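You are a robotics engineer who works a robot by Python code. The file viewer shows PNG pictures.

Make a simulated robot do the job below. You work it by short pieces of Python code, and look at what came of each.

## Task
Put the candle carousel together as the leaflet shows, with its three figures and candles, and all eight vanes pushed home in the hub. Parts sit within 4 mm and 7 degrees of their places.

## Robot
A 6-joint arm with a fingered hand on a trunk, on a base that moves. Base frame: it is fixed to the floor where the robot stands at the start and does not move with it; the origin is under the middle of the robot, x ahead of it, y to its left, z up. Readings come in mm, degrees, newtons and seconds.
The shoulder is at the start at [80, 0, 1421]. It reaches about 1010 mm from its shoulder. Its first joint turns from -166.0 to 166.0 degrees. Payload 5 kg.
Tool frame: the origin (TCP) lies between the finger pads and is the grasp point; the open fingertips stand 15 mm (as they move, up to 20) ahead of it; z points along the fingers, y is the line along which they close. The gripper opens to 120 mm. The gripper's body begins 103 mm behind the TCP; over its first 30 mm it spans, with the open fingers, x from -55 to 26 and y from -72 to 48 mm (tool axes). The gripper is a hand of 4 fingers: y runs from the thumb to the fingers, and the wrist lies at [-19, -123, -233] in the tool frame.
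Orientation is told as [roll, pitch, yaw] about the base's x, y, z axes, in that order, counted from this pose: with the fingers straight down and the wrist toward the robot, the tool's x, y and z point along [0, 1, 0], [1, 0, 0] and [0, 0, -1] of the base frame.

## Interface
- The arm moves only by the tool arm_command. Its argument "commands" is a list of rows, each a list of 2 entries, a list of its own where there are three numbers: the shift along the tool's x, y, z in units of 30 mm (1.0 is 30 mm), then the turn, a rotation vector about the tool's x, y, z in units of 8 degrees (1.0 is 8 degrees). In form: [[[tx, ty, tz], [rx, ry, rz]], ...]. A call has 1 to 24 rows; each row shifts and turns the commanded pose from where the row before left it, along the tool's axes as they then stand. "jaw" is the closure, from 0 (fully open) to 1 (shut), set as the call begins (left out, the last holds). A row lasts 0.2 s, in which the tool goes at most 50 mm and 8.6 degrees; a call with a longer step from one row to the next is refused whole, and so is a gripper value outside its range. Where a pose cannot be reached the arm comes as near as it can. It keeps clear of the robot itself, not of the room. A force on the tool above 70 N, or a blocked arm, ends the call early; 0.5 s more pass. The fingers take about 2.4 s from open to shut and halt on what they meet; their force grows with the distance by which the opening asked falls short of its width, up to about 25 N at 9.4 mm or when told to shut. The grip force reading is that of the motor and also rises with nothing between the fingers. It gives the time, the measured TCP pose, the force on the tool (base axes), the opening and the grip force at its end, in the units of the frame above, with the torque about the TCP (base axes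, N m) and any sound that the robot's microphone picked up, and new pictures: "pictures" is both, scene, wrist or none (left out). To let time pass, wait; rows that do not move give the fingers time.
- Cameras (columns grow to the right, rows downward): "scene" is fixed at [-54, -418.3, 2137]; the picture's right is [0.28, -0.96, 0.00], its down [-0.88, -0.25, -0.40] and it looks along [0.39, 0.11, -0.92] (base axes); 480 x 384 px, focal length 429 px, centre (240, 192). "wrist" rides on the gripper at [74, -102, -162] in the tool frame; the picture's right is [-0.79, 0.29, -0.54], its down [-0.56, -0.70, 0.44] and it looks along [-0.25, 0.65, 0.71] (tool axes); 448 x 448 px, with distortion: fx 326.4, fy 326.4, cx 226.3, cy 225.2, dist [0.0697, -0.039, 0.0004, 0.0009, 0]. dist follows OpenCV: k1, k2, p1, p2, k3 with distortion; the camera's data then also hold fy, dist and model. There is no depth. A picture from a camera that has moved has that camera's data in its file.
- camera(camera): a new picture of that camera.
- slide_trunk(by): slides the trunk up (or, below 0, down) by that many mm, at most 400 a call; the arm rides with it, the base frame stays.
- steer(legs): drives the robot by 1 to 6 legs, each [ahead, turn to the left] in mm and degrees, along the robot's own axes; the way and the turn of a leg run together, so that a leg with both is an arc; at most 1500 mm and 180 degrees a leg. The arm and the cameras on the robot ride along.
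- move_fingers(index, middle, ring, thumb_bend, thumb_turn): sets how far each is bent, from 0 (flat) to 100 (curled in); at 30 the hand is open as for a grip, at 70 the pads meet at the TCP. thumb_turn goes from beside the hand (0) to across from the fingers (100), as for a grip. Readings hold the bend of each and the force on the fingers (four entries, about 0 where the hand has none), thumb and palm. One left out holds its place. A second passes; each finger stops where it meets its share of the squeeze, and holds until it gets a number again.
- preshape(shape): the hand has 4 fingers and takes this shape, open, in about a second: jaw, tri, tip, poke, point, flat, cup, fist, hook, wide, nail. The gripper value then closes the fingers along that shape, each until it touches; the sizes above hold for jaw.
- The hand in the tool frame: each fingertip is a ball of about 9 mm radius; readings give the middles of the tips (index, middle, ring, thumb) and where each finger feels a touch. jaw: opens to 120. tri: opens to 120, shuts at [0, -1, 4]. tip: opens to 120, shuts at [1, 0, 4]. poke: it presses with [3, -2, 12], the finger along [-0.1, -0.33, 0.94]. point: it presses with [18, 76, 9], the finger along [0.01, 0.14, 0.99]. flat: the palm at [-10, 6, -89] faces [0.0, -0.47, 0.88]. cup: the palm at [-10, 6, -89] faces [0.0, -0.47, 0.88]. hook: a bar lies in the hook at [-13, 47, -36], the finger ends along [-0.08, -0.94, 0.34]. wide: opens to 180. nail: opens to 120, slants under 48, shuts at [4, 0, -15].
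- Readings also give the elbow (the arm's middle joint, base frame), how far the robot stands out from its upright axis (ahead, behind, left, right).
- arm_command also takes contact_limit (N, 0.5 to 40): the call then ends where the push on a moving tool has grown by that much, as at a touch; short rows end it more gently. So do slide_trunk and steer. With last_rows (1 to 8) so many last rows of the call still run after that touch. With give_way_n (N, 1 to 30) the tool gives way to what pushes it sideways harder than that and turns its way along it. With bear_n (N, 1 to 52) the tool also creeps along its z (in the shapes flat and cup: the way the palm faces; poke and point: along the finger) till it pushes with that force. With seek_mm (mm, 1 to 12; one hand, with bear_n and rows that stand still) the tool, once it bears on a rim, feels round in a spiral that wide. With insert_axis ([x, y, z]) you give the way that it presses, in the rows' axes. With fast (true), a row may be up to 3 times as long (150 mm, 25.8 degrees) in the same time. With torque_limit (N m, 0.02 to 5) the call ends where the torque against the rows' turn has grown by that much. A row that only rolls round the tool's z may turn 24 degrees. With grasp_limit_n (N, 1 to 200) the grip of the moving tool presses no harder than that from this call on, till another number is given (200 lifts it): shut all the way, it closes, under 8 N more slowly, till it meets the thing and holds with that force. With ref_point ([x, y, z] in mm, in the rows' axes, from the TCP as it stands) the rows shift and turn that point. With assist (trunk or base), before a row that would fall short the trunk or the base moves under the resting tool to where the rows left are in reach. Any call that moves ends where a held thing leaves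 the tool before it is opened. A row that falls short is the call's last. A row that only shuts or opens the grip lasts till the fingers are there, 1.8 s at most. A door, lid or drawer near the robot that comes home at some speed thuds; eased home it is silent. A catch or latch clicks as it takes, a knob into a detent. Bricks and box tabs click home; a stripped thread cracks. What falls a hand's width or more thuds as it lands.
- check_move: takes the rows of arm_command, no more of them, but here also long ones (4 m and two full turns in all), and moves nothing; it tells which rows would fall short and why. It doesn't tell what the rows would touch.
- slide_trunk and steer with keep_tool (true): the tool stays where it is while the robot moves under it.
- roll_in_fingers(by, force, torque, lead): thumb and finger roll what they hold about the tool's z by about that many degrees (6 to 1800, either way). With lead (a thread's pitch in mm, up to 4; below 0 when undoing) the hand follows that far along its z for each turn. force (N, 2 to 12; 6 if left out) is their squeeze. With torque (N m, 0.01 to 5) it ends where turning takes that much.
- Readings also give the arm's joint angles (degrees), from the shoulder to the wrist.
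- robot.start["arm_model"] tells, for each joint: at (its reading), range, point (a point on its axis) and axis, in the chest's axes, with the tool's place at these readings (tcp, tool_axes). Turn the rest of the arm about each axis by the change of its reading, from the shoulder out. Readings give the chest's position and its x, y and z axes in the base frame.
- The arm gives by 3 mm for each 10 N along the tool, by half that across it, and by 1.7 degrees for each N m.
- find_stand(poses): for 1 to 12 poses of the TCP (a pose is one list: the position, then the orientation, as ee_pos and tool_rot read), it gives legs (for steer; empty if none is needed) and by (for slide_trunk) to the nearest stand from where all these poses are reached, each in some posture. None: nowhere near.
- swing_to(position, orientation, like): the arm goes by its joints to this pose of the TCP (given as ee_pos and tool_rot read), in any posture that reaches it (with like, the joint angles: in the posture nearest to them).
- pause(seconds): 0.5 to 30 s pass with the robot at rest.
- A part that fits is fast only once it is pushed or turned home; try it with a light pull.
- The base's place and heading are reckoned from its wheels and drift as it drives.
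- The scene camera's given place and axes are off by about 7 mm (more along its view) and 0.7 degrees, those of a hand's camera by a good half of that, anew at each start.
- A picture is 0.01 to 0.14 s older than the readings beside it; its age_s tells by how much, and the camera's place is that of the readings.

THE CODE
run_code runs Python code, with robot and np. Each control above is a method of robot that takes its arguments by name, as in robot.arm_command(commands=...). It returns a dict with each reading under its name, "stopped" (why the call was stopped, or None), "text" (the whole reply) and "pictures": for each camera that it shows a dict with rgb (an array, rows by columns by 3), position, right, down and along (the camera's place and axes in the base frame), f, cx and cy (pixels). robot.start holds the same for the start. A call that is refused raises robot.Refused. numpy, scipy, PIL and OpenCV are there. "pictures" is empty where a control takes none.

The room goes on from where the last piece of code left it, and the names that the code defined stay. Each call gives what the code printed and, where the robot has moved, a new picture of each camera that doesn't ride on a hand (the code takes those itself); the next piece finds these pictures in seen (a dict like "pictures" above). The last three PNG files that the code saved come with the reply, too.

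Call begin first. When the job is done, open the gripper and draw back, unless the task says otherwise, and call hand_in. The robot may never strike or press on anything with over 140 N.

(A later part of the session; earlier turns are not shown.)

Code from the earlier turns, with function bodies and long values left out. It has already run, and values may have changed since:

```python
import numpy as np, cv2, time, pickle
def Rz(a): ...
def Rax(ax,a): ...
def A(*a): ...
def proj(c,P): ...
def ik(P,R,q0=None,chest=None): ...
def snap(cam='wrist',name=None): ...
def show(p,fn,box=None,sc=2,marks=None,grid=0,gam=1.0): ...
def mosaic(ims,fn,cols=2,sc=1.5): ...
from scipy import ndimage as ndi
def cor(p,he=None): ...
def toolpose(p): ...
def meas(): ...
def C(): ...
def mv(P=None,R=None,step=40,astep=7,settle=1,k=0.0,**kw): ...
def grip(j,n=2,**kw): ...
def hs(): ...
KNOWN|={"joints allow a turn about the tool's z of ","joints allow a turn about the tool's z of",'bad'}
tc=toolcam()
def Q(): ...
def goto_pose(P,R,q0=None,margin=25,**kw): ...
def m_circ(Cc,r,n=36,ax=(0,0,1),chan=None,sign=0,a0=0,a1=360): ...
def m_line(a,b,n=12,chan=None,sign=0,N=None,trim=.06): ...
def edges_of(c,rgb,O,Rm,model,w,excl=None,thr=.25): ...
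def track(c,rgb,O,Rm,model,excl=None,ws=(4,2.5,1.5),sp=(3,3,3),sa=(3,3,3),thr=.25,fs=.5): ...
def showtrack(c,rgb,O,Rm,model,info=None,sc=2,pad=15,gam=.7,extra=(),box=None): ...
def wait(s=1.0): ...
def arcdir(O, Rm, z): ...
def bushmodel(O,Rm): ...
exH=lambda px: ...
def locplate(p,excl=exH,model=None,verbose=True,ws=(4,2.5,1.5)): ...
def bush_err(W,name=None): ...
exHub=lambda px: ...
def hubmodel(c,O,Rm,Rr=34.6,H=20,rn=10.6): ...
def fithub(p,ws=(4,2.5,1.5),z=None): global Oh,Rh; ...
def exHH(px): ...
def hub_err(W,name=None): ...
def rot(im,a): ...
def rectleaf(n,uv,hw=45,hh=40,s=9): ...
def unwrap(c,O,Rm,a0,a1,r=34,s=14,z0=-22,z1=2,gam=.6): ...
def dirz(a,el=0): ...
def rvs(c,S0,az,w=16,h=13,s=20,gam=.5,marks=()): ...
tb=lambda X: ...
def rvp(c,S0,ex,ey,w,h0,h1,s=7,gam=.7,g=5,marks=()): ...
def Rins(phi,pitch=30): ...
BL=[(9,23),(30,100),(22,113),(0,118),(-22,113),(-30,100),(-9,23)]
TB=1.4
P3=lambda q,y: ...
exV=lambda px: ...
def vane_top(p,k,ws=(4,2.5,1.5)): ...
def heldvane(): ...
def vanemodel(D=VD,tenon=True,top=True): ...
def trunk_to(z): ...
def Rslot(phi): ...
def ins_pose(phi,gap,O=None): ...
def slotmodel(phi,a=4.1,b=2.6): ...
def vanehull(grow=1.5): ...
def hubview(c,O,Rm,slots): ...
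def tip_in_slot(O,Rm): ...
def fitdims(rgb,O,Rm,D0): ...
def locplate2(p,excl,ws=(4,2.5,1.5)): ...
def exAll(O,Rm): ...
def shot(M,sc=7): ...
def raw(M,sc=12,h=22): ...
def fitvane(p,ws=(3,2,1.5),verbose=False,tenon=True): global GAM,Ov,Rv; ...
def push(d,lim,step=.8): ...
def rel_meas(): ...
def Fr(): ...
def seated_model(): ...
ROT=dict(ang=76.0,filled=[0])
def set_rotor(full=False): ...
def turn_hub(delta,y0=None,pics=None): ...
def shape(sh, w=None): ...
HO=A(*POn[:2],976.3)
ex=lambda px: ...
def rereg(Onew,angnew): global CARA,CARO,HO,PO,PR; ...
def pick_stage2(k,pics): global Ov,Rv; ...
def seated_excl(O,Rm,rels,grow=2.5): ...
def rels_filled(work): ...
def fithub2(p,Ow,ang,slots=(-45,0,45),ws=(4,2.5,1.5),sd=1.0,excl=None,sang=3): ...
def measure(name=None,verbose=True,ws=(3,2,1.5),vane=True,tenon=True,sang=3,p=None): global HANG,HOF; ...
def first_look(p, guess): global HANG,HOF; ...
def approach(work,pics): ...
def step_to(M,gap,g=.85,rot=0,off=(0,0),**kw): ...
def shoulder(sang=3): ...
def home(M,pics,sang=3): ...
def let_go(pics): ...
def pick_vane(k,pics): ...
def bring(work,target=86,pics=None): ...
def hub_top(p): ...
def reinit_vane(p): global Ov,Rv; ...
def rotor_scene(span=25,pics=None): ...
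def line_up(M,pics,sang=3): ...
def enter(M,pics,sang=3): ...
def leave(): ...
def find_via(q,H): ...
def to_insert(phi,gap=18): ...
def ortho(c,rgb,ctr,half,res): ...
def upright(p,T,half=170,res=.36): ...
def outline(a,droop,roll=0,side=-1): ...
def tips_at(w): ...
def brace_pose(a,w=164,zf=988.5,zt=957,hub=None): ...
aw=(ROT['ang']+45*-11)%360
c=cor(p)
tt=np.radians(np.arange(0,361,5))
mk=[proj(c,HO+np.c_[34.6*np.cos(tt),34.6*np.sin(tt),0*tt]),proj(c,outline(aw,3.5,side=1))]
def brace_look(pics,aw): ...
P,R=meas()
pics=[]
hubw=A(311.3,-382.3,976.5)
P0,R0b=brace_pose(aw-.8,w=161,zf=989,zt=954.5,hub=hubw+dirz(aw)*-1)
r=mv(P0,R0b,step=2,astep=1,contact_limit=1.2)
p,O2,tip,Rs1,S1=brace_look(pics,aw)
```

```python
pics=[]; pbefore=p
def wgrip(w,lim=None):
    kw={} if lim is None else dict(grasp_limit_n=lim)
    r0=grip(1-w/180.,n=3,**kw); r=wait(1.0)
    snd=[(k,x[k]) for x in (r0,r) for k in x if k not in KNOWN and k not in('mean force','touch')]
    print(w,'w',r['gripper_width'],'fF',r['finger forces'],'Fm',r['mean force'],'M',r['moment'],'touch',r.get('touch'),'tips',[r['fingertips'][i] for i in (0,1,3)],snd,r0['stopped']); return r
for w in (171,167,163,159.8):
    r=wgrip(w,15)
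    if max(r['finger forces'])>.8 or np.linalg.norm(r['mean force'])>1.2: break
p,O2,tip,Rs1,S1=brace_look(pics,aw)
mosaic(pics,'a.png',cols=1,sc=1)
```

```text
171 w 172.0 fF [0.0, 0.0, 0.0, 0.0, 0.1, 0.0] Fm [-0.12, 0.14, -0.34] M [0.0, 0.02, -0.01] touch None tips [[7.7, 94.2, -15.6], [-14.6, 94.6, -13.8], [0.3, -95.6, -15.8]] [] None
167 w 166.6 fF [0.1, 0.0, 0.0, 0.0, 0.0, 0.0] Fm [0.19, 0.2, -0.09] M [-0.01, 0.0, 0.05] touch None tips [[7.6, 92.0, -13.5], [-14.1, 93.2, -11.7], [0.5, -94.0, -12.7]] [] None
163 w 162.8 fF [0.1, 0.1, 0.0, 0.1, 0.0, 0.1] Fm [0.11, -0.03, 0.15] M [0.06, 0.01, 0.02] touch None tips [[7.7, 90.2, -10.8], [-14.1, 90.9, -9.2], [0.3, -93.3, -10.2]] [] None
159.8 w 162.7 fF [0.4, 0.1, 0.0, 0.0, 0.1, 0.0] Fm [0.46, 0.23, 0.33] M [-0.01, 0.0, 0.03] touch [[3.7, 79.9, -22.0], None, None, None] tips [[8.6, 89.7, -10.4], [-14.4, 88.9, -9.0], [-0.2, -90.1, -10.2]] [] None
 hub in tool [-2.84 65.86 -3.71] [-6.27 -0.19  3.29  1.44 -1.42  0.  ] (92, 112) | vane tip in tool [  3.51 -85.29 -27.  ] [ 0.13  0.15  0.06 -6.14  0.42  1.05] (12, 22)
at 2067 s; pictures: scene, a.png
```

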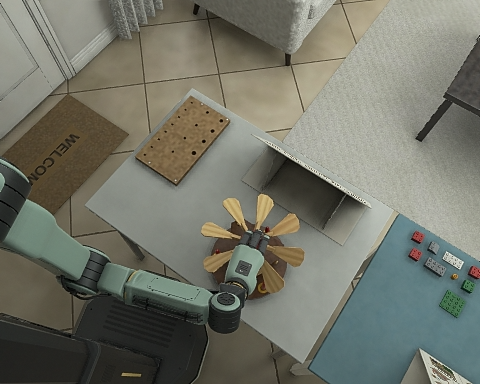

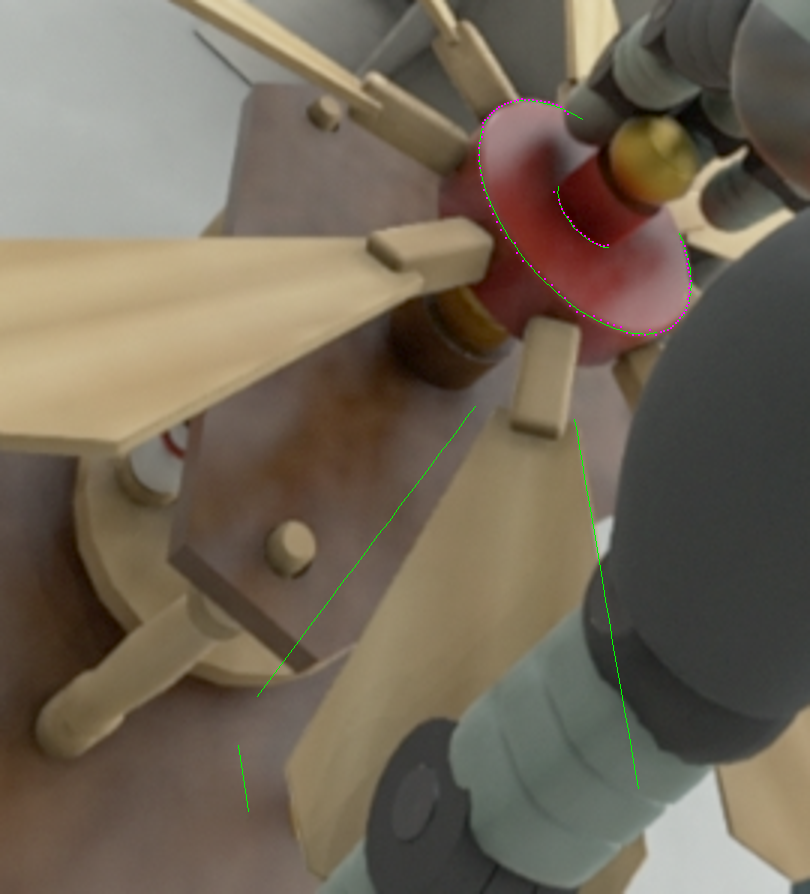

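```python
pics=[]
r=wgrip(168); r=wgrip(178); wait(2)
def find_az(p,lo,hi):
    P,R=toolpose(p); best=[]
    Mv=[m_line(P3(BL[0],TB),P3(BL[1],TB),20),m_line(P3(BL[6],-TB),P3(BL[5],-TB),20),m_line(P3(BL[5],-TB),P3(BL[4],-TB),6,trim=.2)]
    ex=lambda px:(px[:,0]>176)&(px[:,1]>385-(px[:,0]-176)*.55)
    for a in np.arange(lo,hi,1.):
        t=A(-np.sin(np.radians(a)),np.cos(np.radians(a)),0); Rs=R.T@Rax(t,3.5)@Rslot(a); S0=R.T@(hubw+A(0,0,-10)+dirz(a)*34-P)
        E=edges_of(tc,p['rgb'],S0,Rs,Mv,2,ex,.3); best.append((sum(len(e[0]) for e in E),a))
    print(sorted(best)[::-1][:6]); return sorted(best)[-1][1]
p=snap(); a2=find_az(p,170,192)
p,O2,tip,Rs1,S1=brace_look(pics,a2); hs()
mosaic(pics,'a.png',cols=1,sc=1)
```

```text
168 w 167.7 fF [0.0, 0.1, 0.1, 0.0, 0.1, 0.1] Fm [0.24, 0.25, -0.22] M [-0.03, 0.0, -0.01] touch None tips [[8.3, 92.6, -12.6], [-14.1, 93.2, -12.3], [-0.8, -92.8, -12.9]] [] None
178 w 177.9 fF [0.1, 0.0, 0.0, 0.0, 0.1, 0.0] Fm [-0.25, 0.14, -0.23] M [0.01, 0.0, -0.01] touch None tips [[7.7, 97.0, -17.2], [-14.5, 98.4, -16.9], [-1.1, -98.8, -19.3]] [] None
[(35, np.float64(179.0)), (35, np.float64(178.0)), (22, np.float64(180.0)), (22, np.float64(177.0)), (22, np.float64(170.0)), (21, np.float64(176.0))]
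 hub in tool [-2.68 68.34 -3.05] [-3.82 -0.41  3.11  0.91  0.21  0.  ] (106, 120) | vane tip in tool [-12.31 -83.84 -19.72] [ -0.27   0.07  -0.08  -2.83  -0.5  -14.  ] (29, 34)
w 177.9 ff 0.1 tips [7.7, 97.0, -17.2] [-14.5, 98.4, -16.9] [-1.1, -98.8, -19.3] fF [0.0, 0.0, 0.0, 0.0, 0.0, 0.1] F [-0.8, -0.3, 0.3] M [-0.02, 0.01, -0.02] [('mean force', [-0.15, -0.02, -0.03])]
at 2073 s; pictures: scene, a.png
```

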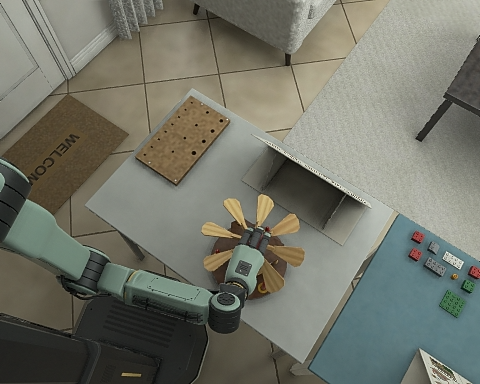

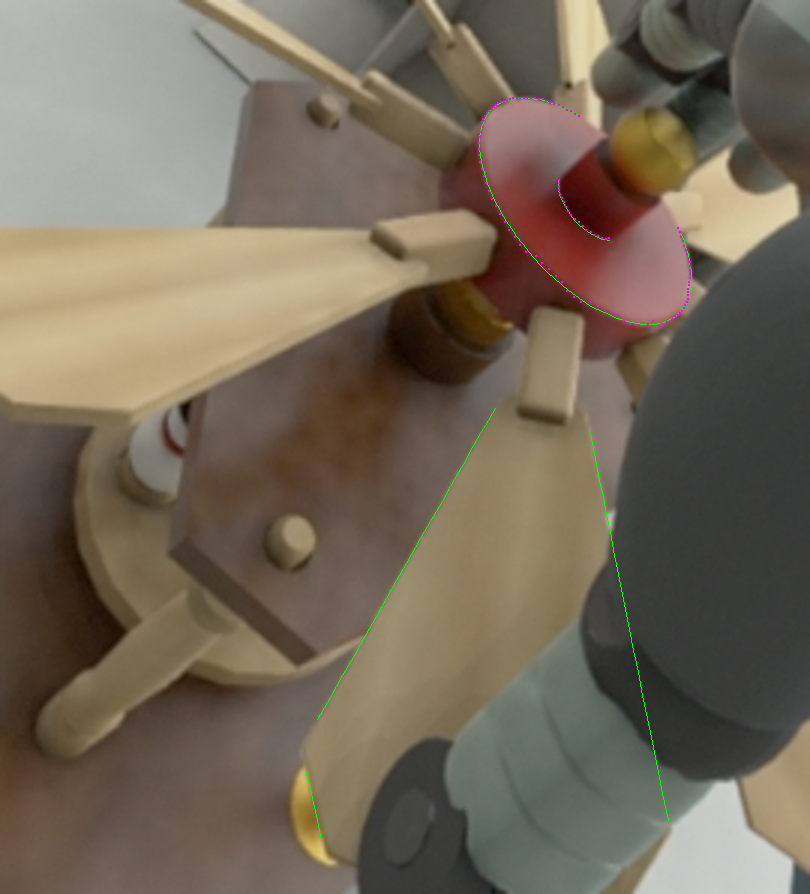

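```python
def rotor_az(p,O2,lo,hi,pics=None):
    P,R=toolpose(p); img=cv2.GaussianBlur(np.sqrt(p['rgb'].astype(np.float32)/255)*255,(0,0),.8)
    g=np.sqrt(sum(cv2.Sobel(img[...,k],cv2.CV_32F,1,0)**2+cv2.Sobel(img[...,k],cv2.CV_32F,0,1)**2 for k in range(3)))
    ex=lambda px:((px[:,0]>176)&(px[:,1]>385-(px[:,0]-176)*.55))|(px.min(1)<2)|(px.max(1)>445)
    out=[]
    for k,segs in ((0,((0,1,1),(6,5,-1),(5,4,-1))),(-1,((0,1,-1),(6,5,1)))):
        res=[]
        for dr in (2,3,4,5):
          for a in np.arange(lo,hi,.25):
            aa=a+45*k; t=A(-np.sin(np.radians(aa)),np.cos(np.radians(aa)),0); Rs=R.T@Rax(t,dr)@Rslot(aa); S0=O2+R.T@(A(0,0,-10)+dirz(aa)*33)
            X=np.vstack([np.linspace(P3(BL[i],s*TB),P3(BL[j],s*TB),20) for i,j,s in segs])@Rs.T+S0; u=proj(tc,X); ok=~ex(u)
            res.append((np.minimum(ndi.map_coordinates(g,[u[ok,1],u[ok,0]],order=1),120).mean(),a,dr,u,S0+Rs@A(0,0,118)))
        res.sort(key=lambda x:-x[0]); print(k,[(round(x[0]),x[1],x[2]) for x in res[:4]],'tip',res[0][4]); out.append(res[0])
    if pics is not None: pics.append(show(p,None,box=(30,150,330,448),sc=3,marks=[o[3] for o in out]))
    return out[0][1],out[0][4]
pics=[]
a2,tip=rotor_az(p,O2,174,188,pics); rotor_az(pbefore,A(-2.91,69.97,-2.24),168,180,pics)
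mosaic(pics,'a.png',cols=2,sc=1)
```

```text
0 [(92, np.float64(177.75), 2), (91, np.float64(178.0), 2), (91, np.float64(178.25), 3), (88, np.float64(178.0), 3)] tip [-12.32 -82.24 -17.59]
-1 [(110, np.float64(178.25), 2), (107, np.float64(178.0), 2), (106, np.float64(177.75), 3), (104, np.float64(177.5), 4)] tip [ 96.03 -46.43 -11.09]
0 [(104, np.float64(172.75), 2), (102, np.float64(172.5), 2), (101, np.float64(173.0), 3), (94, np.float64(173.0), 2)] tip [  0.61 -80.87 -16.87]
-1 [(105, np.float64(172.75), 2), (104, np.float64(172.5), 2), (104, np.float64(172.25), 3), (103, np.float64(171.75), 4)] tip [106.29 -34.99  -8.43]
at 2073 s; pictures: a.png
```

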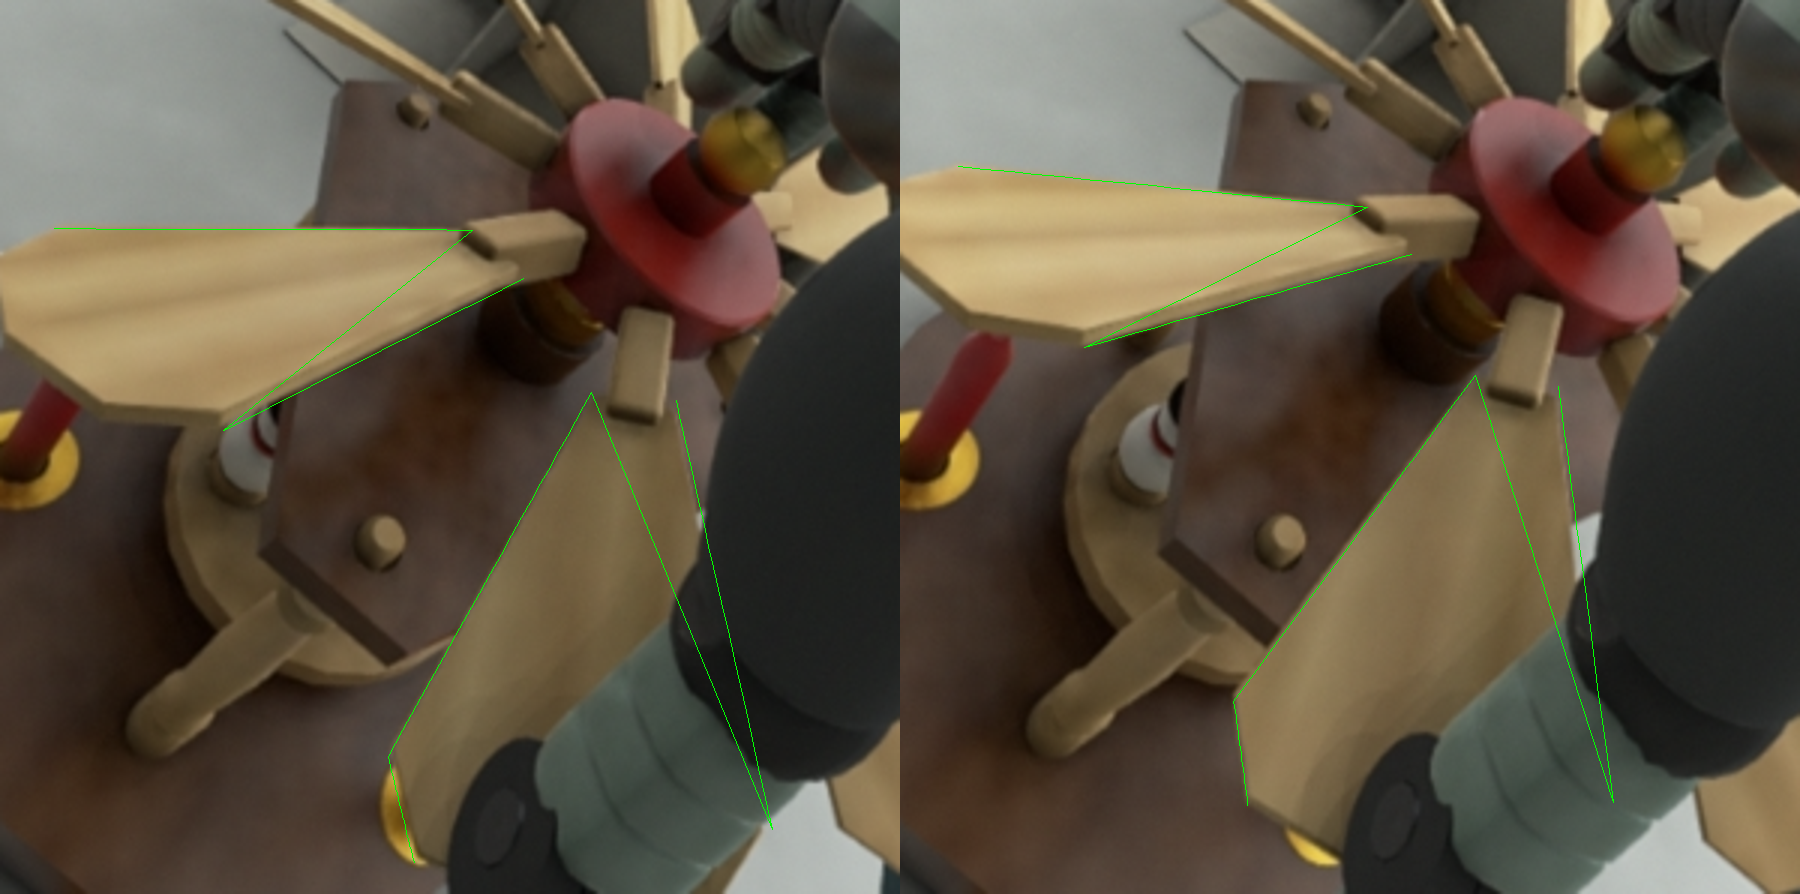

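```python
pics=[]
P,R=C(); hb=P+R@O2; da=4.8
R1=Rz(da)@R; P1=hb+Rz(da)@(P-hb)+R1@A(0,1.8,0)
r=mv(P1,R1,step=2,astep=1,contact_limit=1.2); wait(.8); assert not r.get('bad')
aw=178.0
p,O2,tip,Rs1,S1=brace_look([],aw); a2,tip=rotor_az(p,O2,174,184,pics)
assert abs(tip[0])<3
r=wgrip(171,15); p,O2,tip,Rs1,S1=brace_look([],aw); a2,tip=rotor_az(p,O2,172,186,pics)
mosaic(pics,'a.png',cols=2,sc=1)
```

```text
hub in tool [-2.96 66.35 -3.51] [-3.34 -1.54  1.87  0.52  0.37  0.  ] (99, 120) | vane tip in tool [ -1.59 -83.92 -13.67] [-0.05 -0.39 -3.21  0.64 -0.04 -0.55] (32, 36)
0 [(101, np.float64(177.75), 2), (98, np.float64(178.0), 3), (97, np.float64(178.0), 2), (97, np.float64(178.25), 3)] tip [ -0.21 -84.48 -18.3 ]
-1 [(107, np.float64(178.25), 2), (107, np.float64(177.75), 3), (107, np.float64(177.25), 4), (105, np.float64(177.5), 3)] tip [104.8  -40.03 -10.49]
171 w 172.0 fF [0.1, 0.1, 0.1, 0.0, 0.0, 0.1] Fm [0.04, 0.02, -0.17] M [0.02, -0.02, 0.0] touch None tips [[8.3, 93.3, -14.8], [-13.6, 95.1, -13.3], [0.3, -95.8, -16.3]] [] None
 hub in tool [-2.47 65.58 -4.44] [-4.28 -1.12  2.62  0.78 -0.44 -0.  ] (95, 120) | vane tip in tool [ -1.4  -84.22 -12.62] [-0.49 -2.95 -3.95  0.26 -0.17 -0.44] (32, 36)
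0 [(95, np.float64(177.75), 2), (93, np.float64(178.0), 3), (92, np.float64(177.5), 2), (86, np.float64(178.25), 4)] tip [  0.27 -85.26 -19.23]
-1 [(109, np.float64(178.25), 3), (108, np.float64(178.75), 2), (106, np.float64(178.5), 3), (106, np.float64(178.0), 4)] tip [105.23 -41.14  -9.37]
at 2077 s; pictures: scene, a.png
```

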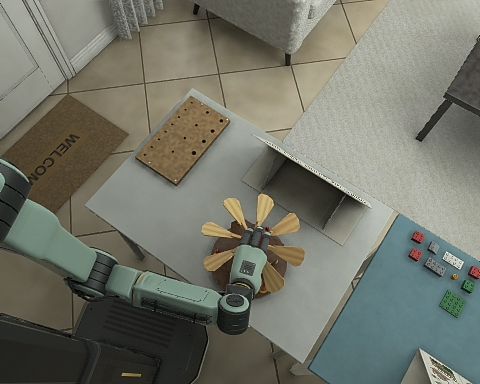

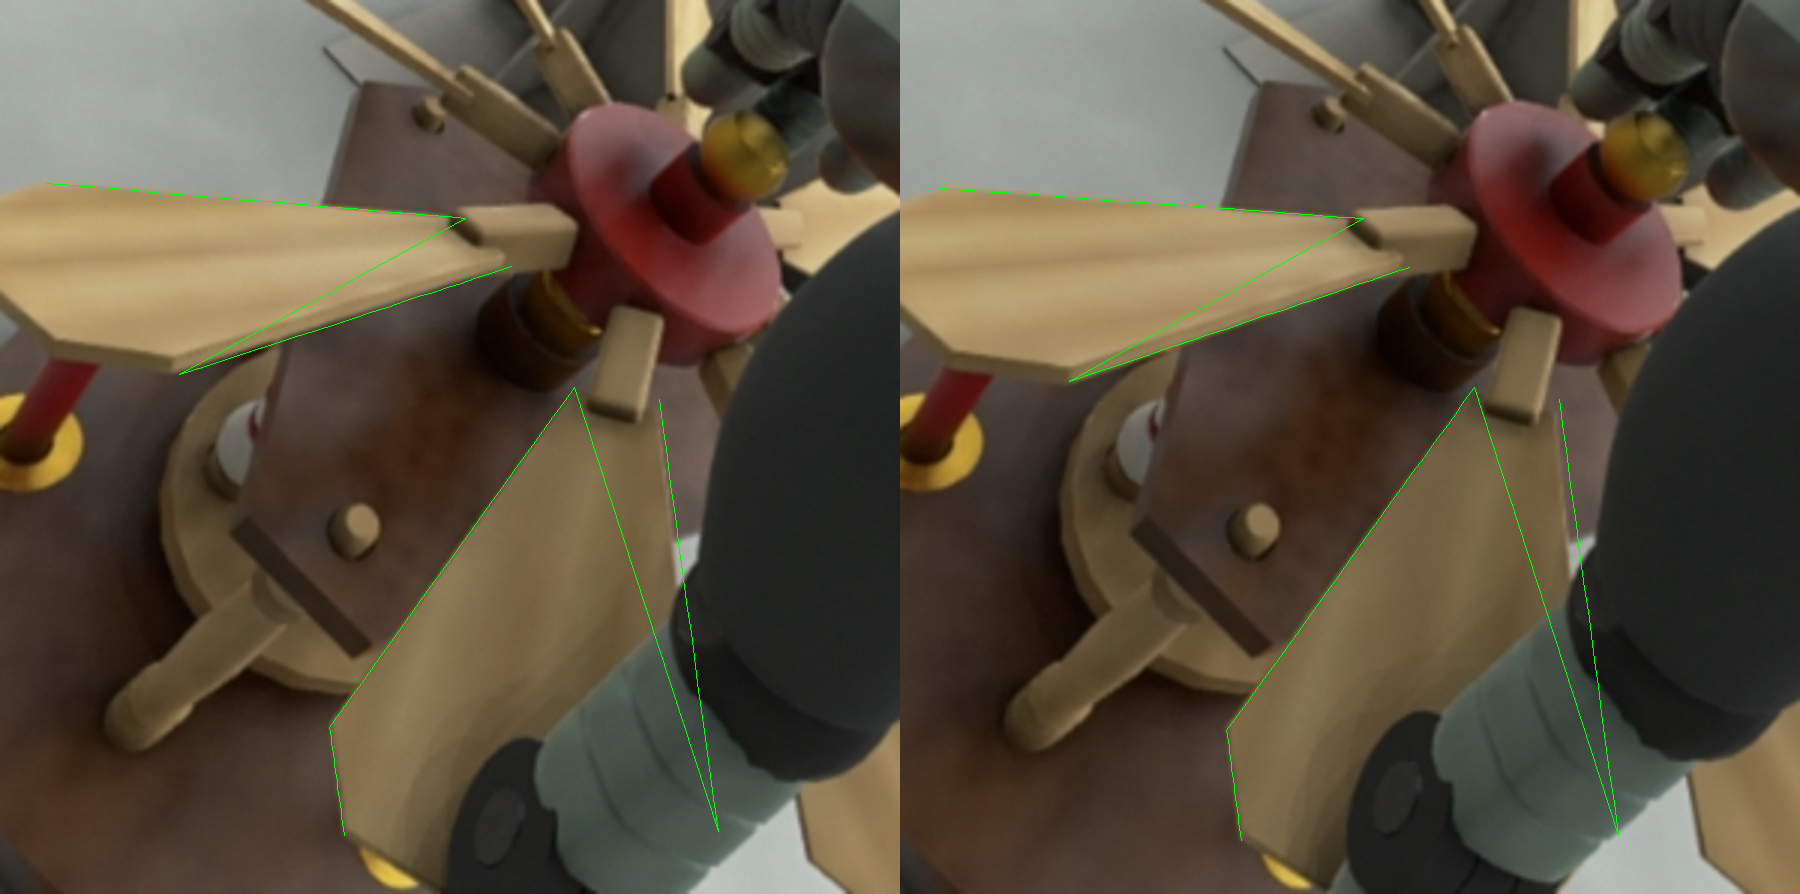

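```python
pics=[]; pbefore=p
for w in (166,162,158):
    r=wgrip(w,15); p,O2,tip,Rs1,S1=brace_look([],aw); a2,tip=rotor_az(p,O2,172,186,pics)
    if max(r['finger forces'])>1.5 or np.linalg.norm(r['mean force'])>1.5 or abs(tip[0])>4: break
mosaic(pics[-2:],'a.png',cols=2,sc=1)
```

```text
166 w 165.3 fF [0.0, 0.0, 0.0, 0.0, 0.0, 0.0] Fm [-0.01, -0.02, 0.11] M [0.01, 0.0, 0.0] touch None tips [[7.8, 92.2, -12.9], [-14.0, 92.4, -12.5], [0.3, -94.4, -12.7]] [] None
 hub in tool [-2.45 65.42 -4.17] [-4.37 -1.1   2.33  0.77 -0.53 -0.  ] (109, 119) | vane tip in tool [  3.28 -86.39 -24.24] [ 3.64 -0.01  0.01 -4.28 -1.35  0.  ] (11, 20)
0 [(93, np.float64(181.25), 2), (91, np.float64(181.5), 2), (90, np.float64(181.75), 3), (87, np.float64(181.5), 3)] tip [ -8.92 -85.31 -18.88]
-1 [(109, np.float64(182.0), 2), (109, np.float64(181.75), 2), (108, np.float64(181.5), 3), (105, np.float64(181.75), 3)] tip [ 98.15 -47.67 -12.38]
at 2080 s; pictures: scene, a.png
```

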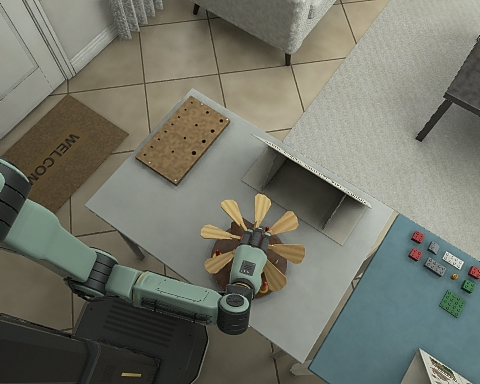

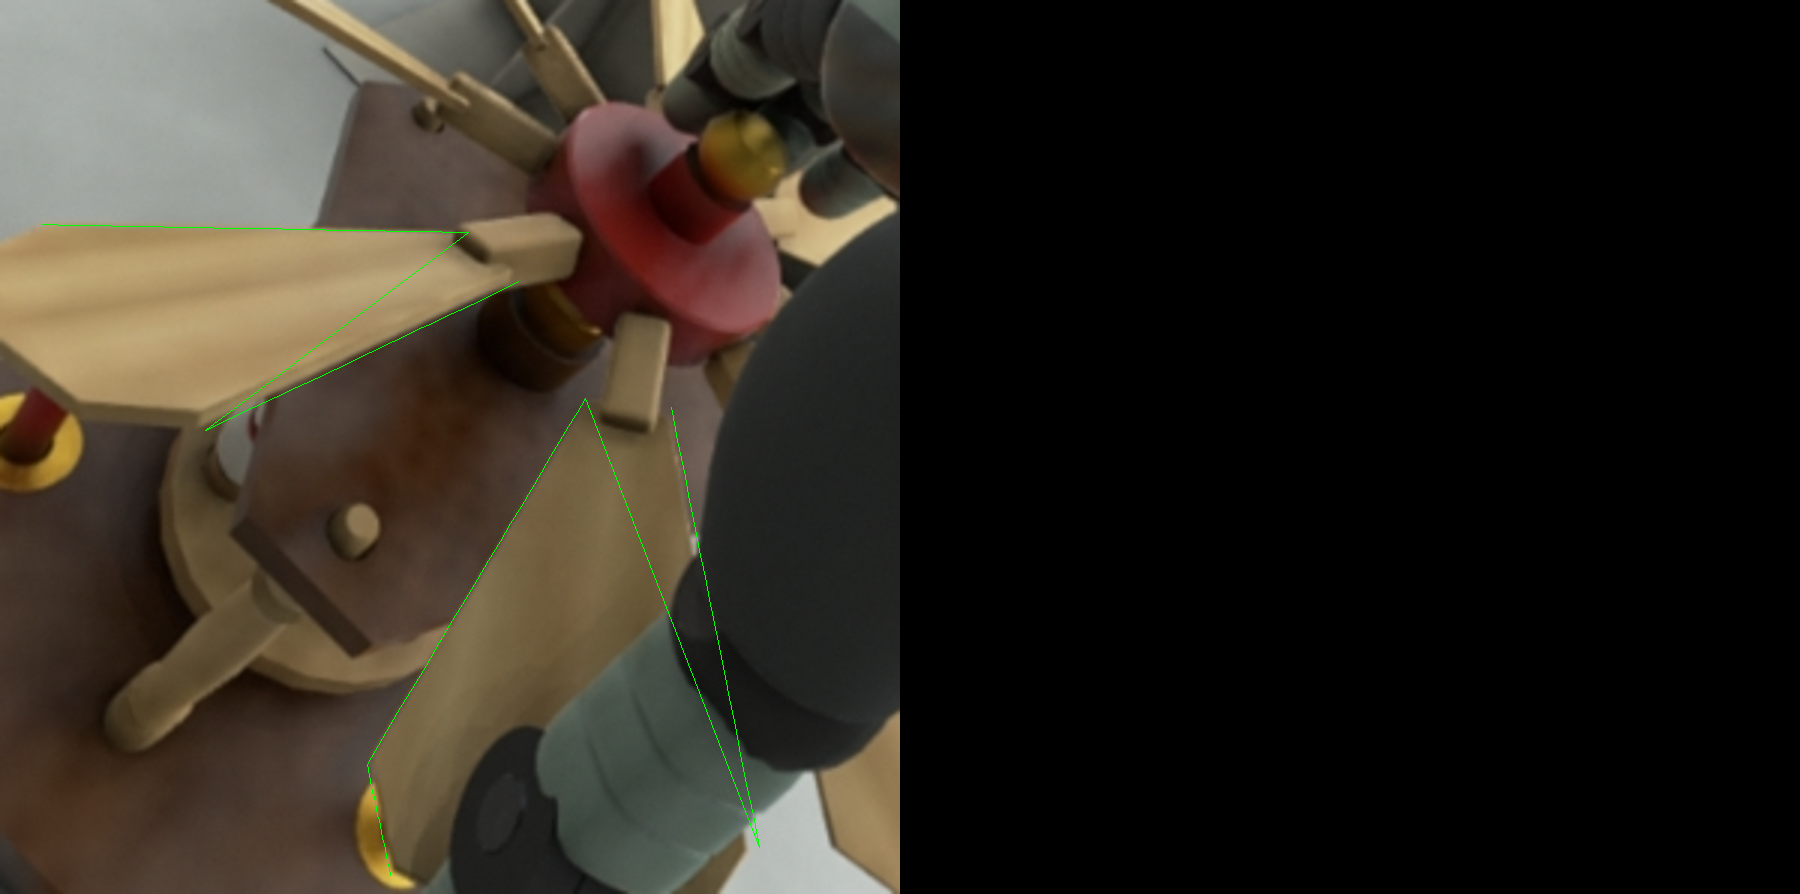

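```python
pics=[]
r=wgrip(178); wait(1)
p,O2,tip,Rs1,S1=brace_look([],181.5); a2,tip=rotor_az(p,O2,176,190,pics)
P,R=C(); hb=P+R@O2; da=np.degrees((7-tip[0])/151); print('da',da); assert 3<da<10
R1=Rz(da)@R; P1=hb+Rz(da)@(P-hb)+R1@A(0,-.5,0)
print(ik(P1,R1,Q()))
r=mv(P1,R1,step=2,astep=1,contact_limit=1.2); wait(.8); assert not r.get('bad')
aw=a2
p,O2,tip,Rs1,S1=brace_look([],aw); a2,tip=rotor_az(p,O2,aw-5,aw+5,pics)
mosaic(pics[-2:],'a.png',cols=2,sc=1)
```

```text
178 w 177.8 fF [0.0, 0.1, 0.0, 0.0, 0.1, 0.0] Fm [0.04, 0.23, -0.04] M [0.02, -0.02, -0.06] touch None tips [[7.9, 98.1, -18.6], [-14.9, 97.9, -16.8], [-1.4, -98.9, -17.6]] [] None
 hub in tool [-1.96 65.7  -4.01] [-4.06 -0.62  2.24  0.63  0.23 -0.  ] (105, 120) | vane tip in tool [ -8.56 -87.71 -15.44] [ 0.    0.09  0.2   0.16 -0.41  1.36] (27, 34)
0 [(91, np.float64(181.5), 2), (91, np.float64(181.75), 3), (90, np.float64(181.25), 2), (86, np.float64(182.0), 4)] tip [ -9.09 -85.01 -18.72]
-1 [(108, np.float64(181.25), 4), (108, np.float64(182.0), 2), (108, np.float64(181.5), 3), (107, np.float64(181.0), 4)] tip [ 99.99 -46.71  -7.92]
da 6.106207660642175
(array([ 90.06,   5.31,   0.  ,  92.92,  48.42, -99.2 , -87.51]), np.float64(2.0592161458436122e-13))
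 hub in tool [-3.14 66.81 -3.51] [-3.94 -2.4   2.97  0.81 -0.47 -0.  ] (109, 120) | vane tip in tool [  4.01 -82.56 -11.54] [-0.15 -0.3  -4.19  1.99  0.11 -0.1 ] (35, 37)
0 [(99, np.float64(181.75), 2), (96, np.float64(182.0), 3), (96, np.float64(181.5), 2), (88, np.float64(181.75), 3)] tip [  5.71 -83.77 -18.51]
-1 [(108, np.float64(182.0), 2), (108, np.float64(181.5), 3), (108, np.float64(181.75), 3), (108, np.float64(182.25), 2)] tip [109.26 -34.69  -9.95]
at 2085 s; pictures: scene, a.png
```

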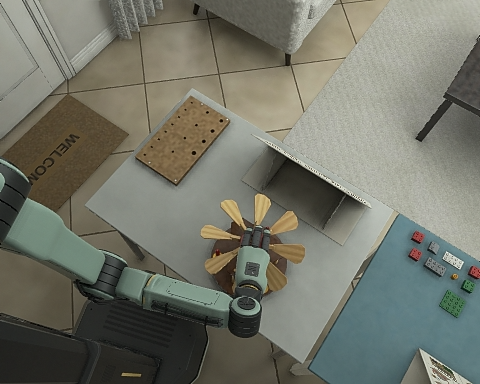

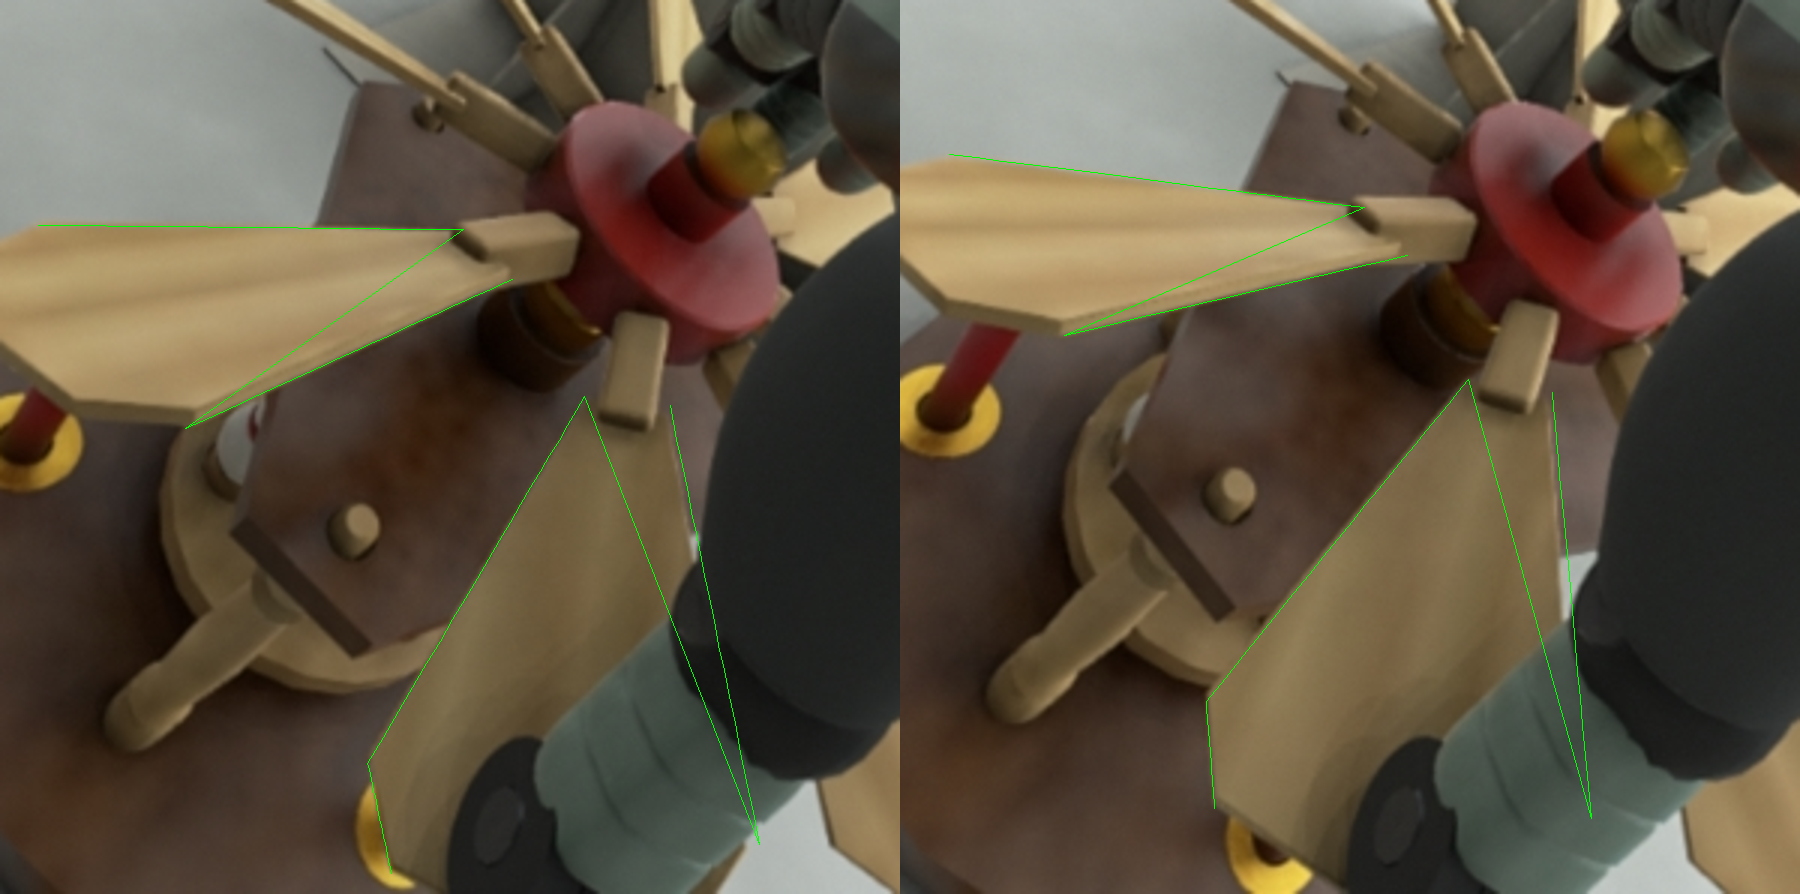

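```python
pics=[]; pbefore=p
for w in (164,160,156):
    r=wgrip(w,15); p,O2,tip,Rs1,S1=brace_look([],aw); a2,tip=rotor_az(p,O2,aw-7,aw+9,pics)
    if max(r['finger forces'])>2 or np.linalg.norm(r['mean force'])>1.5 or not -5<tip[0]<13: break
mosaic(pics[-2:],'a.png',cols=2,sc=1)
```

```text
164 w 163.9 fF [0.2, 0.0, 0.1, 0.1, 0.2, 0.0] Fm [0.09, 0.1, 0.45] M [0.02, 0.01, 0.01] touch [None, None, None, [-2.2, -81.9, -10.6]] tips [[7.2, 91.0, -11.0], [-13.7, 90.4, -11.4], [0.6, -93.8, -11.0]] [] None
 hub in tool [-2.69 66.15 -4.43] [-4.84 -2.    3.76  1.03 -1.65  0.  ] (106, 118) | vane tip in tool [  6.6  -88.35 -15.91] [-0.36  0.05  1.42  0.55  0.13  0.71] (27, 34)
0 [(95, np.float64(182.0), 2), (91, np.float64(182.25), 3), (89, np.float64(182.25), 2), (86, np.float64(181.75), 2)] tip [  5.53 -84.47 -19.37]
-1 [(109, np.float64(183.5), 2), (109, np.float64(183.0), 3), (108, np.float64(183.25), 2), (106, np.float64(182.75), 3)] tip [107.04 -38.19 -11.35]
160 w 161.7 fF [0.5, 0.4, 0.0, 0.0, 1.1, 0.0] Fm [-0.32, 0.2, 0.15] M [-0.05, 0.02, 0.03] touch [[1.9, 81.6, -22.2], [-10.6, 82.0, -10.2], None, [-1.5, -81.8, -9.1]] tips [[8.1, 89.0, -10.0], [-14.5, 88.7, -9.5], [-1.4, -91.6, -10.6]] [] None
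 hub in tool [-3.66 66.4  -3.9 ] [-4.44 -2.82  3.45  1.08 -1.94  0.  ] (98, 111) | vane tip in tool [  4.39 -86.98 -13.25] [-0.25 -0.12 -0.    1.57  0.12  0.18] (30, 32)
0 [(96, np.float64(182.0), 2), (96, np.float64(182.25), 3), (95, np.float64(181.75), 2), (91, np.float64(182.0), 3)] tip [  4.6  -84.23 -18.79]
-1 [(111, np.float64(183.5), 2), (109, np.float64(183.0), 3), (108, np.float64(183.75), 2), (107, np.float64(183.25), 2)] tip [106.1  -37.92 -10.81]
156 w 155.6 fF [0.2, 0.2, 0.0, 0.0, 0.0, 0.0] Fm [-0.05, 0.28, 0.13] M [-0.02, -0.01, -0.01] touch None tips [[7.4, 85.6, -7.9], [-14.2, 87.6, -7.7], [-0.1, -88.5, -7.7]] [] None
 hub in tool [-4.31 65.49 -3.46] [-5.07 -3.61  2.73  2.15 -1.74  0.  ] (96, 112) | vane tip in tool [  5.37 -87.32 -16.38] [-0.77  0.1  -0.05 -0.19  0.53 -0.39] (15, 20)
0 [(82, np.float64(190.25), 5), (81, np.float64(190.0), 4), (80, np.float64(190.25), 4), (78, np.float64(189.75), 3)] tip [-17.66 -85.59 -12.09]
-1 [(92, np.float64(190.25), 3), (91, np.float64(190.25), 4), (87, np.float64(190.25), 5), (86, np.float64(190.0), 4)] tip [ 92.47 -51.11 -10.63]
at 2093 s; pictures: scene, a.png
```

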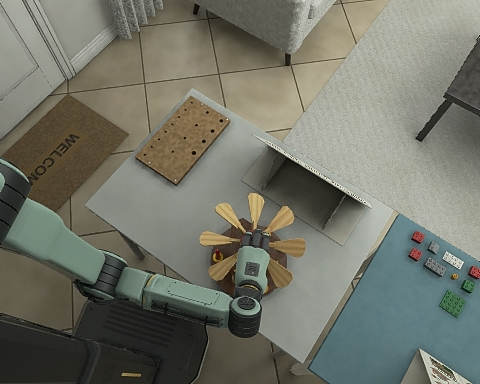

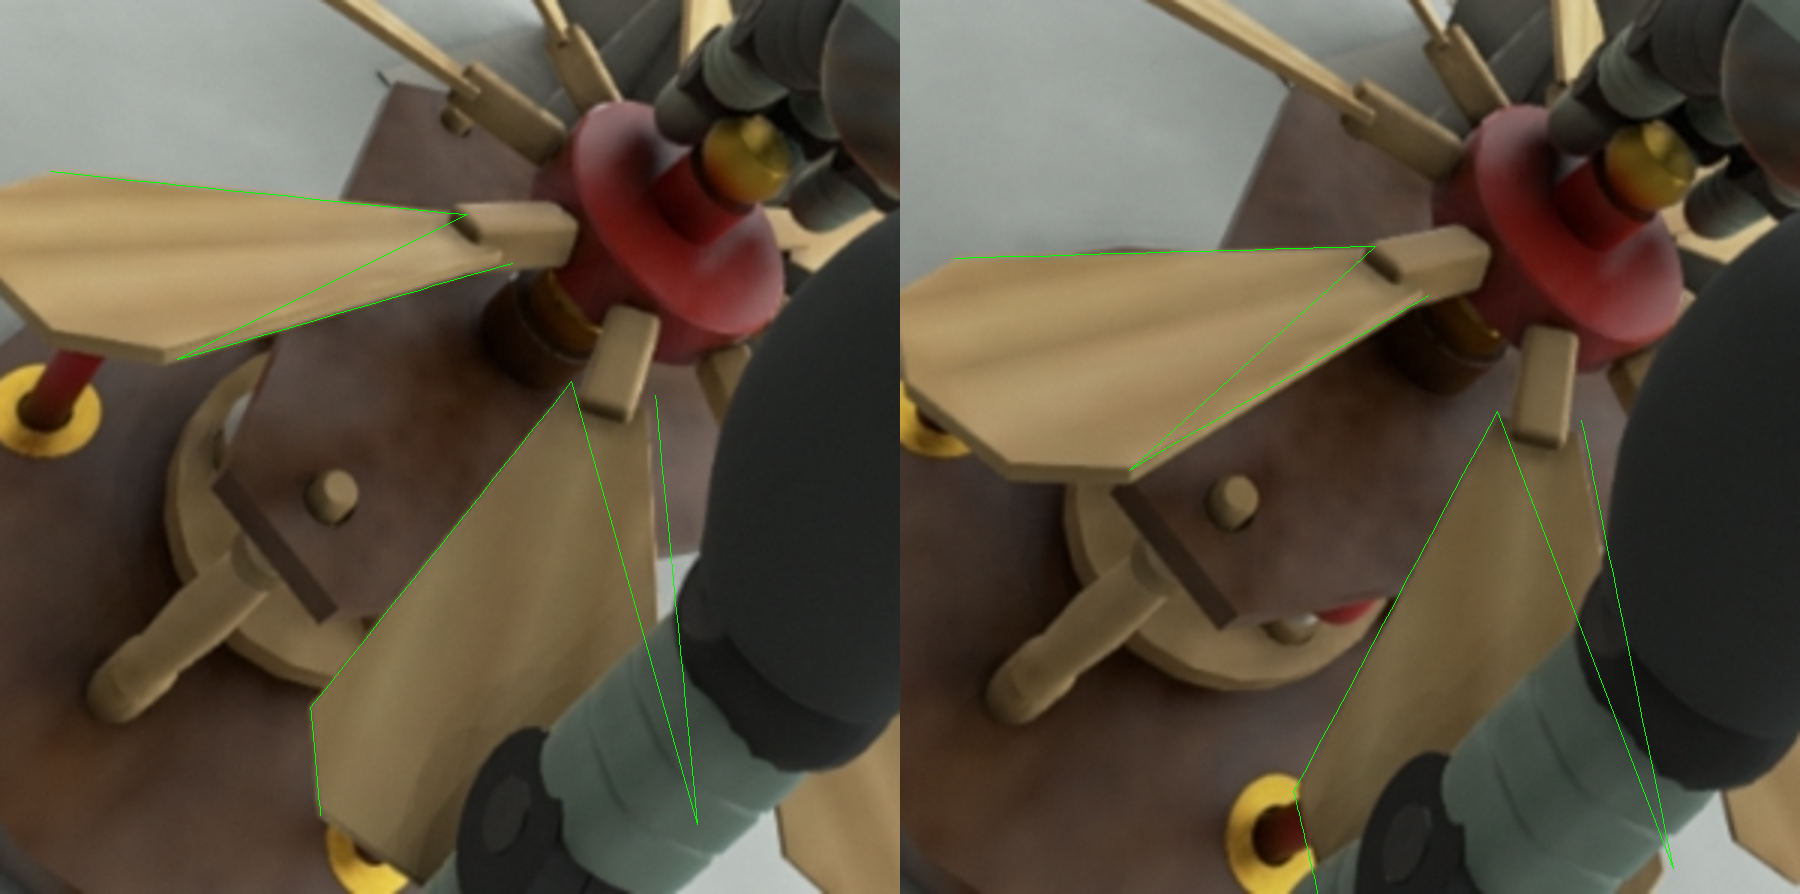

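```python
pics=[]
r=wgrip(166); r=wgrip(179); wait(1.5)
p,O2,tip,Rs1,S1=brace_look([],190); a2,tip=rotor_az(p,O2,182,200,pics)
P,R=C(); hb=P+R@O2; da=np.degrees((7-tip[0])/151); print('da',da); assert 3<da<14
R1=Rz(da)@R; P1=hb+Rz(da)@(P-hb)
piv=P1+R1@A(-3,89,-10); Rt=Rax(R1[:,0],-2.5)
if ((Rt@(R1@A(0,-180,0)))[2]>(R1@A(0,-180,0))[2]): Rt=Rt.T
R2=Rt@R1; P2=piv+Rt@(P1-piv)+A(0,0,.5)
print(ik(P2,R2,Q()), (P2+R2@A(0,-91,-10)),(P1+R1@A(0,-91,-10)))
mosaic(pics[-2:],'a.png',cols=1,sc=1)
```

```text
166 w 165.5 fF [0.1, 0.0, 0.0, 0.0, 0.0, 0.0] Fm [0.21, -0.06, 0.13] M [0.01, 0.01, 0.03] touch None tips [[7.3, 92.2, -12.2], [-13.2, 92.6, -10.8], [1.2, -93.8, -12.7]] [] None
179 w 179.5 fF [0.1, 0.0, 0.0, 0.1, 0.0, 0.0] Fm [0.14, -0.04, -0.13] M [0.04, -0.02, -0.01] touch None tips [[7.7, 98.1, -19.7], [-15.1, 97.7, -17.4], [-0.4, -100.1, -19.2]] [] None
 hub in tool [-3.04 66.33 -3.77] [-4.47 -2.32  3.13  0.72 -0.18  0.  ] (112, 120) | vane tip in tool [-17.93 -86.58 -13.8 ] [ 0.07 -0.21  0.12  1.22  0.29  0.37] (25, 30)
0 [(86, np.float64(190.5), 2), (83, np.float64(191.0), 3), (83, np.float64(190.75), 3), (82, np.float64(191.0), 4)] tip [-17.2  -83.87 -18.49]
-1 [(109, np.float64(190.5), 3), (109, np.float64(190.25), 4), (109, np.float64(190.75), 3), (107, np.float64(190.75), 2)] tip [ 93.19 -50.72 -10.98]
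da 9.182068586522401
(array([  89.89,   10.73,    0.  ,   84.23,   50.31, -103.94,  -95.48]), np.float64(1.534205183786209e-13)) [ 157.24 -417.41  948.58] [ 155.64 -417.79  955.76]
at 2098 s; pictures: scene, a.png
```

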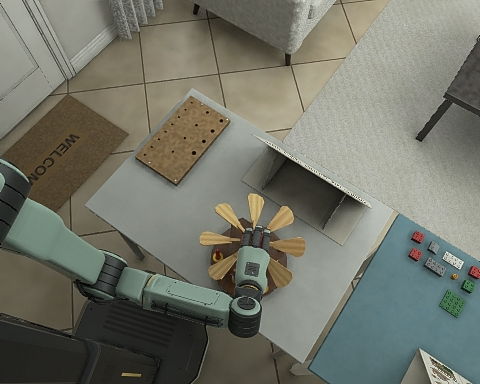

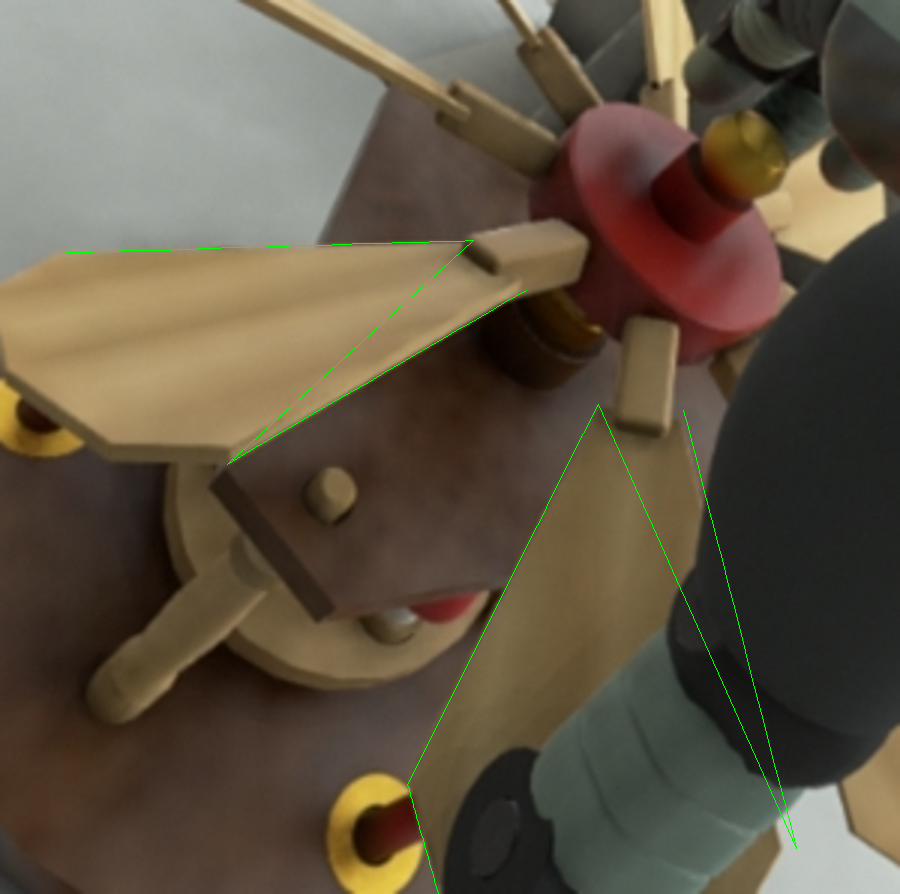

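```python
pics=[]
r=mv(P1,R1,step=2,astep=1,contact_limit=1.2); assert not r.get('bad')
r=mv(P2,R2,step=1.5,astep=.6,contact_limit=1.2); wait(.8); assert not r.get('bad')
aw=190.5
p,O2,tip,Rs1,S1=brace_look([],aw); a2,tip=rotor_az(p,O2,aw-7,aw+9,pics); pbefore=p
assert 2<tip[0]<10
for w in (169,164,160):
    r=wgrip(w,15); p,O2,tip,Rs1,S1=brace_look([],aw); a2,tip=rotor_az(p,O2,aw-7,aw+9,pics)
    if max(r['finger forces'])>2 or np.linalg.norm(r['mean force'])>1.5 or not -5<tip[0]<13: break
mosaic([pics[0],pics[-1]],'a.png',cols=2,sc=1)
```

```text
hub in tool [-4.03 66.15 -4.07] [-2.69 -2.73  1.93  1.48 -2.04  0.  ] (112, 120) | vane tip in tool [  4.38 -86.55 -20.95] [ -0.24  -0.15   0.05   0.86   0.47 -16.39] (31, 35)
0 [(89, np.float64(190.5), 4), (89, np.float64(190.0), 3), (87, np.float64(190.75), 5), (87, np.float64(189.75), 2)] tip [  5.66 -84.4  -20.97]
-1 [(110, np.float64(191.75), 2), (110, np.float64(191.5), 2), (108, np.float64(191.25), 3), (106, np.float64(191.0), 3)] tip [107.14 -36.36 -14.53]
169 w 168.1 fF [0.1, 0.0, 0.0, 0.0, 2.2, 0.0] Fm [-1.47, -0.25, 1.32] M [-0.01, 0.11, 0.0] touch [None, None, None, [-1.6, -78.6, -15.9]] tips [[8.2, 92.7, -12.8], [-14.8, 93.8, -12.4], [-0.4, -95.0, -15.6]] [] None
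 hub in tool [-3.95 69.46 -2.88] [-0.73 -2.14  2.68  1.5  -1.99  0.  ] (104, 120) | vane tip in tool [  3.24 -83.43 -18.96] [ -0.17  -0.2    0.06   1.32   0.88 -15.12] (34, 36)
0 [(88, np.float64(190.75), 4), (87, np.float64(191.0), 5), (86, np.float64(190.5), 3), (83, np.float64(191.0), 4)] tip [  5.11 -81.17 -19.52]
-1 [(111, np.float64(192.25), 2), (110, np.float64(191.75), 3), (110, np.float64(192.0), 2), (108, np.float64(191.5), 3)] tip [106.34 -34.   -13.38]
at 2105 s; pictures: scene, a.png
```

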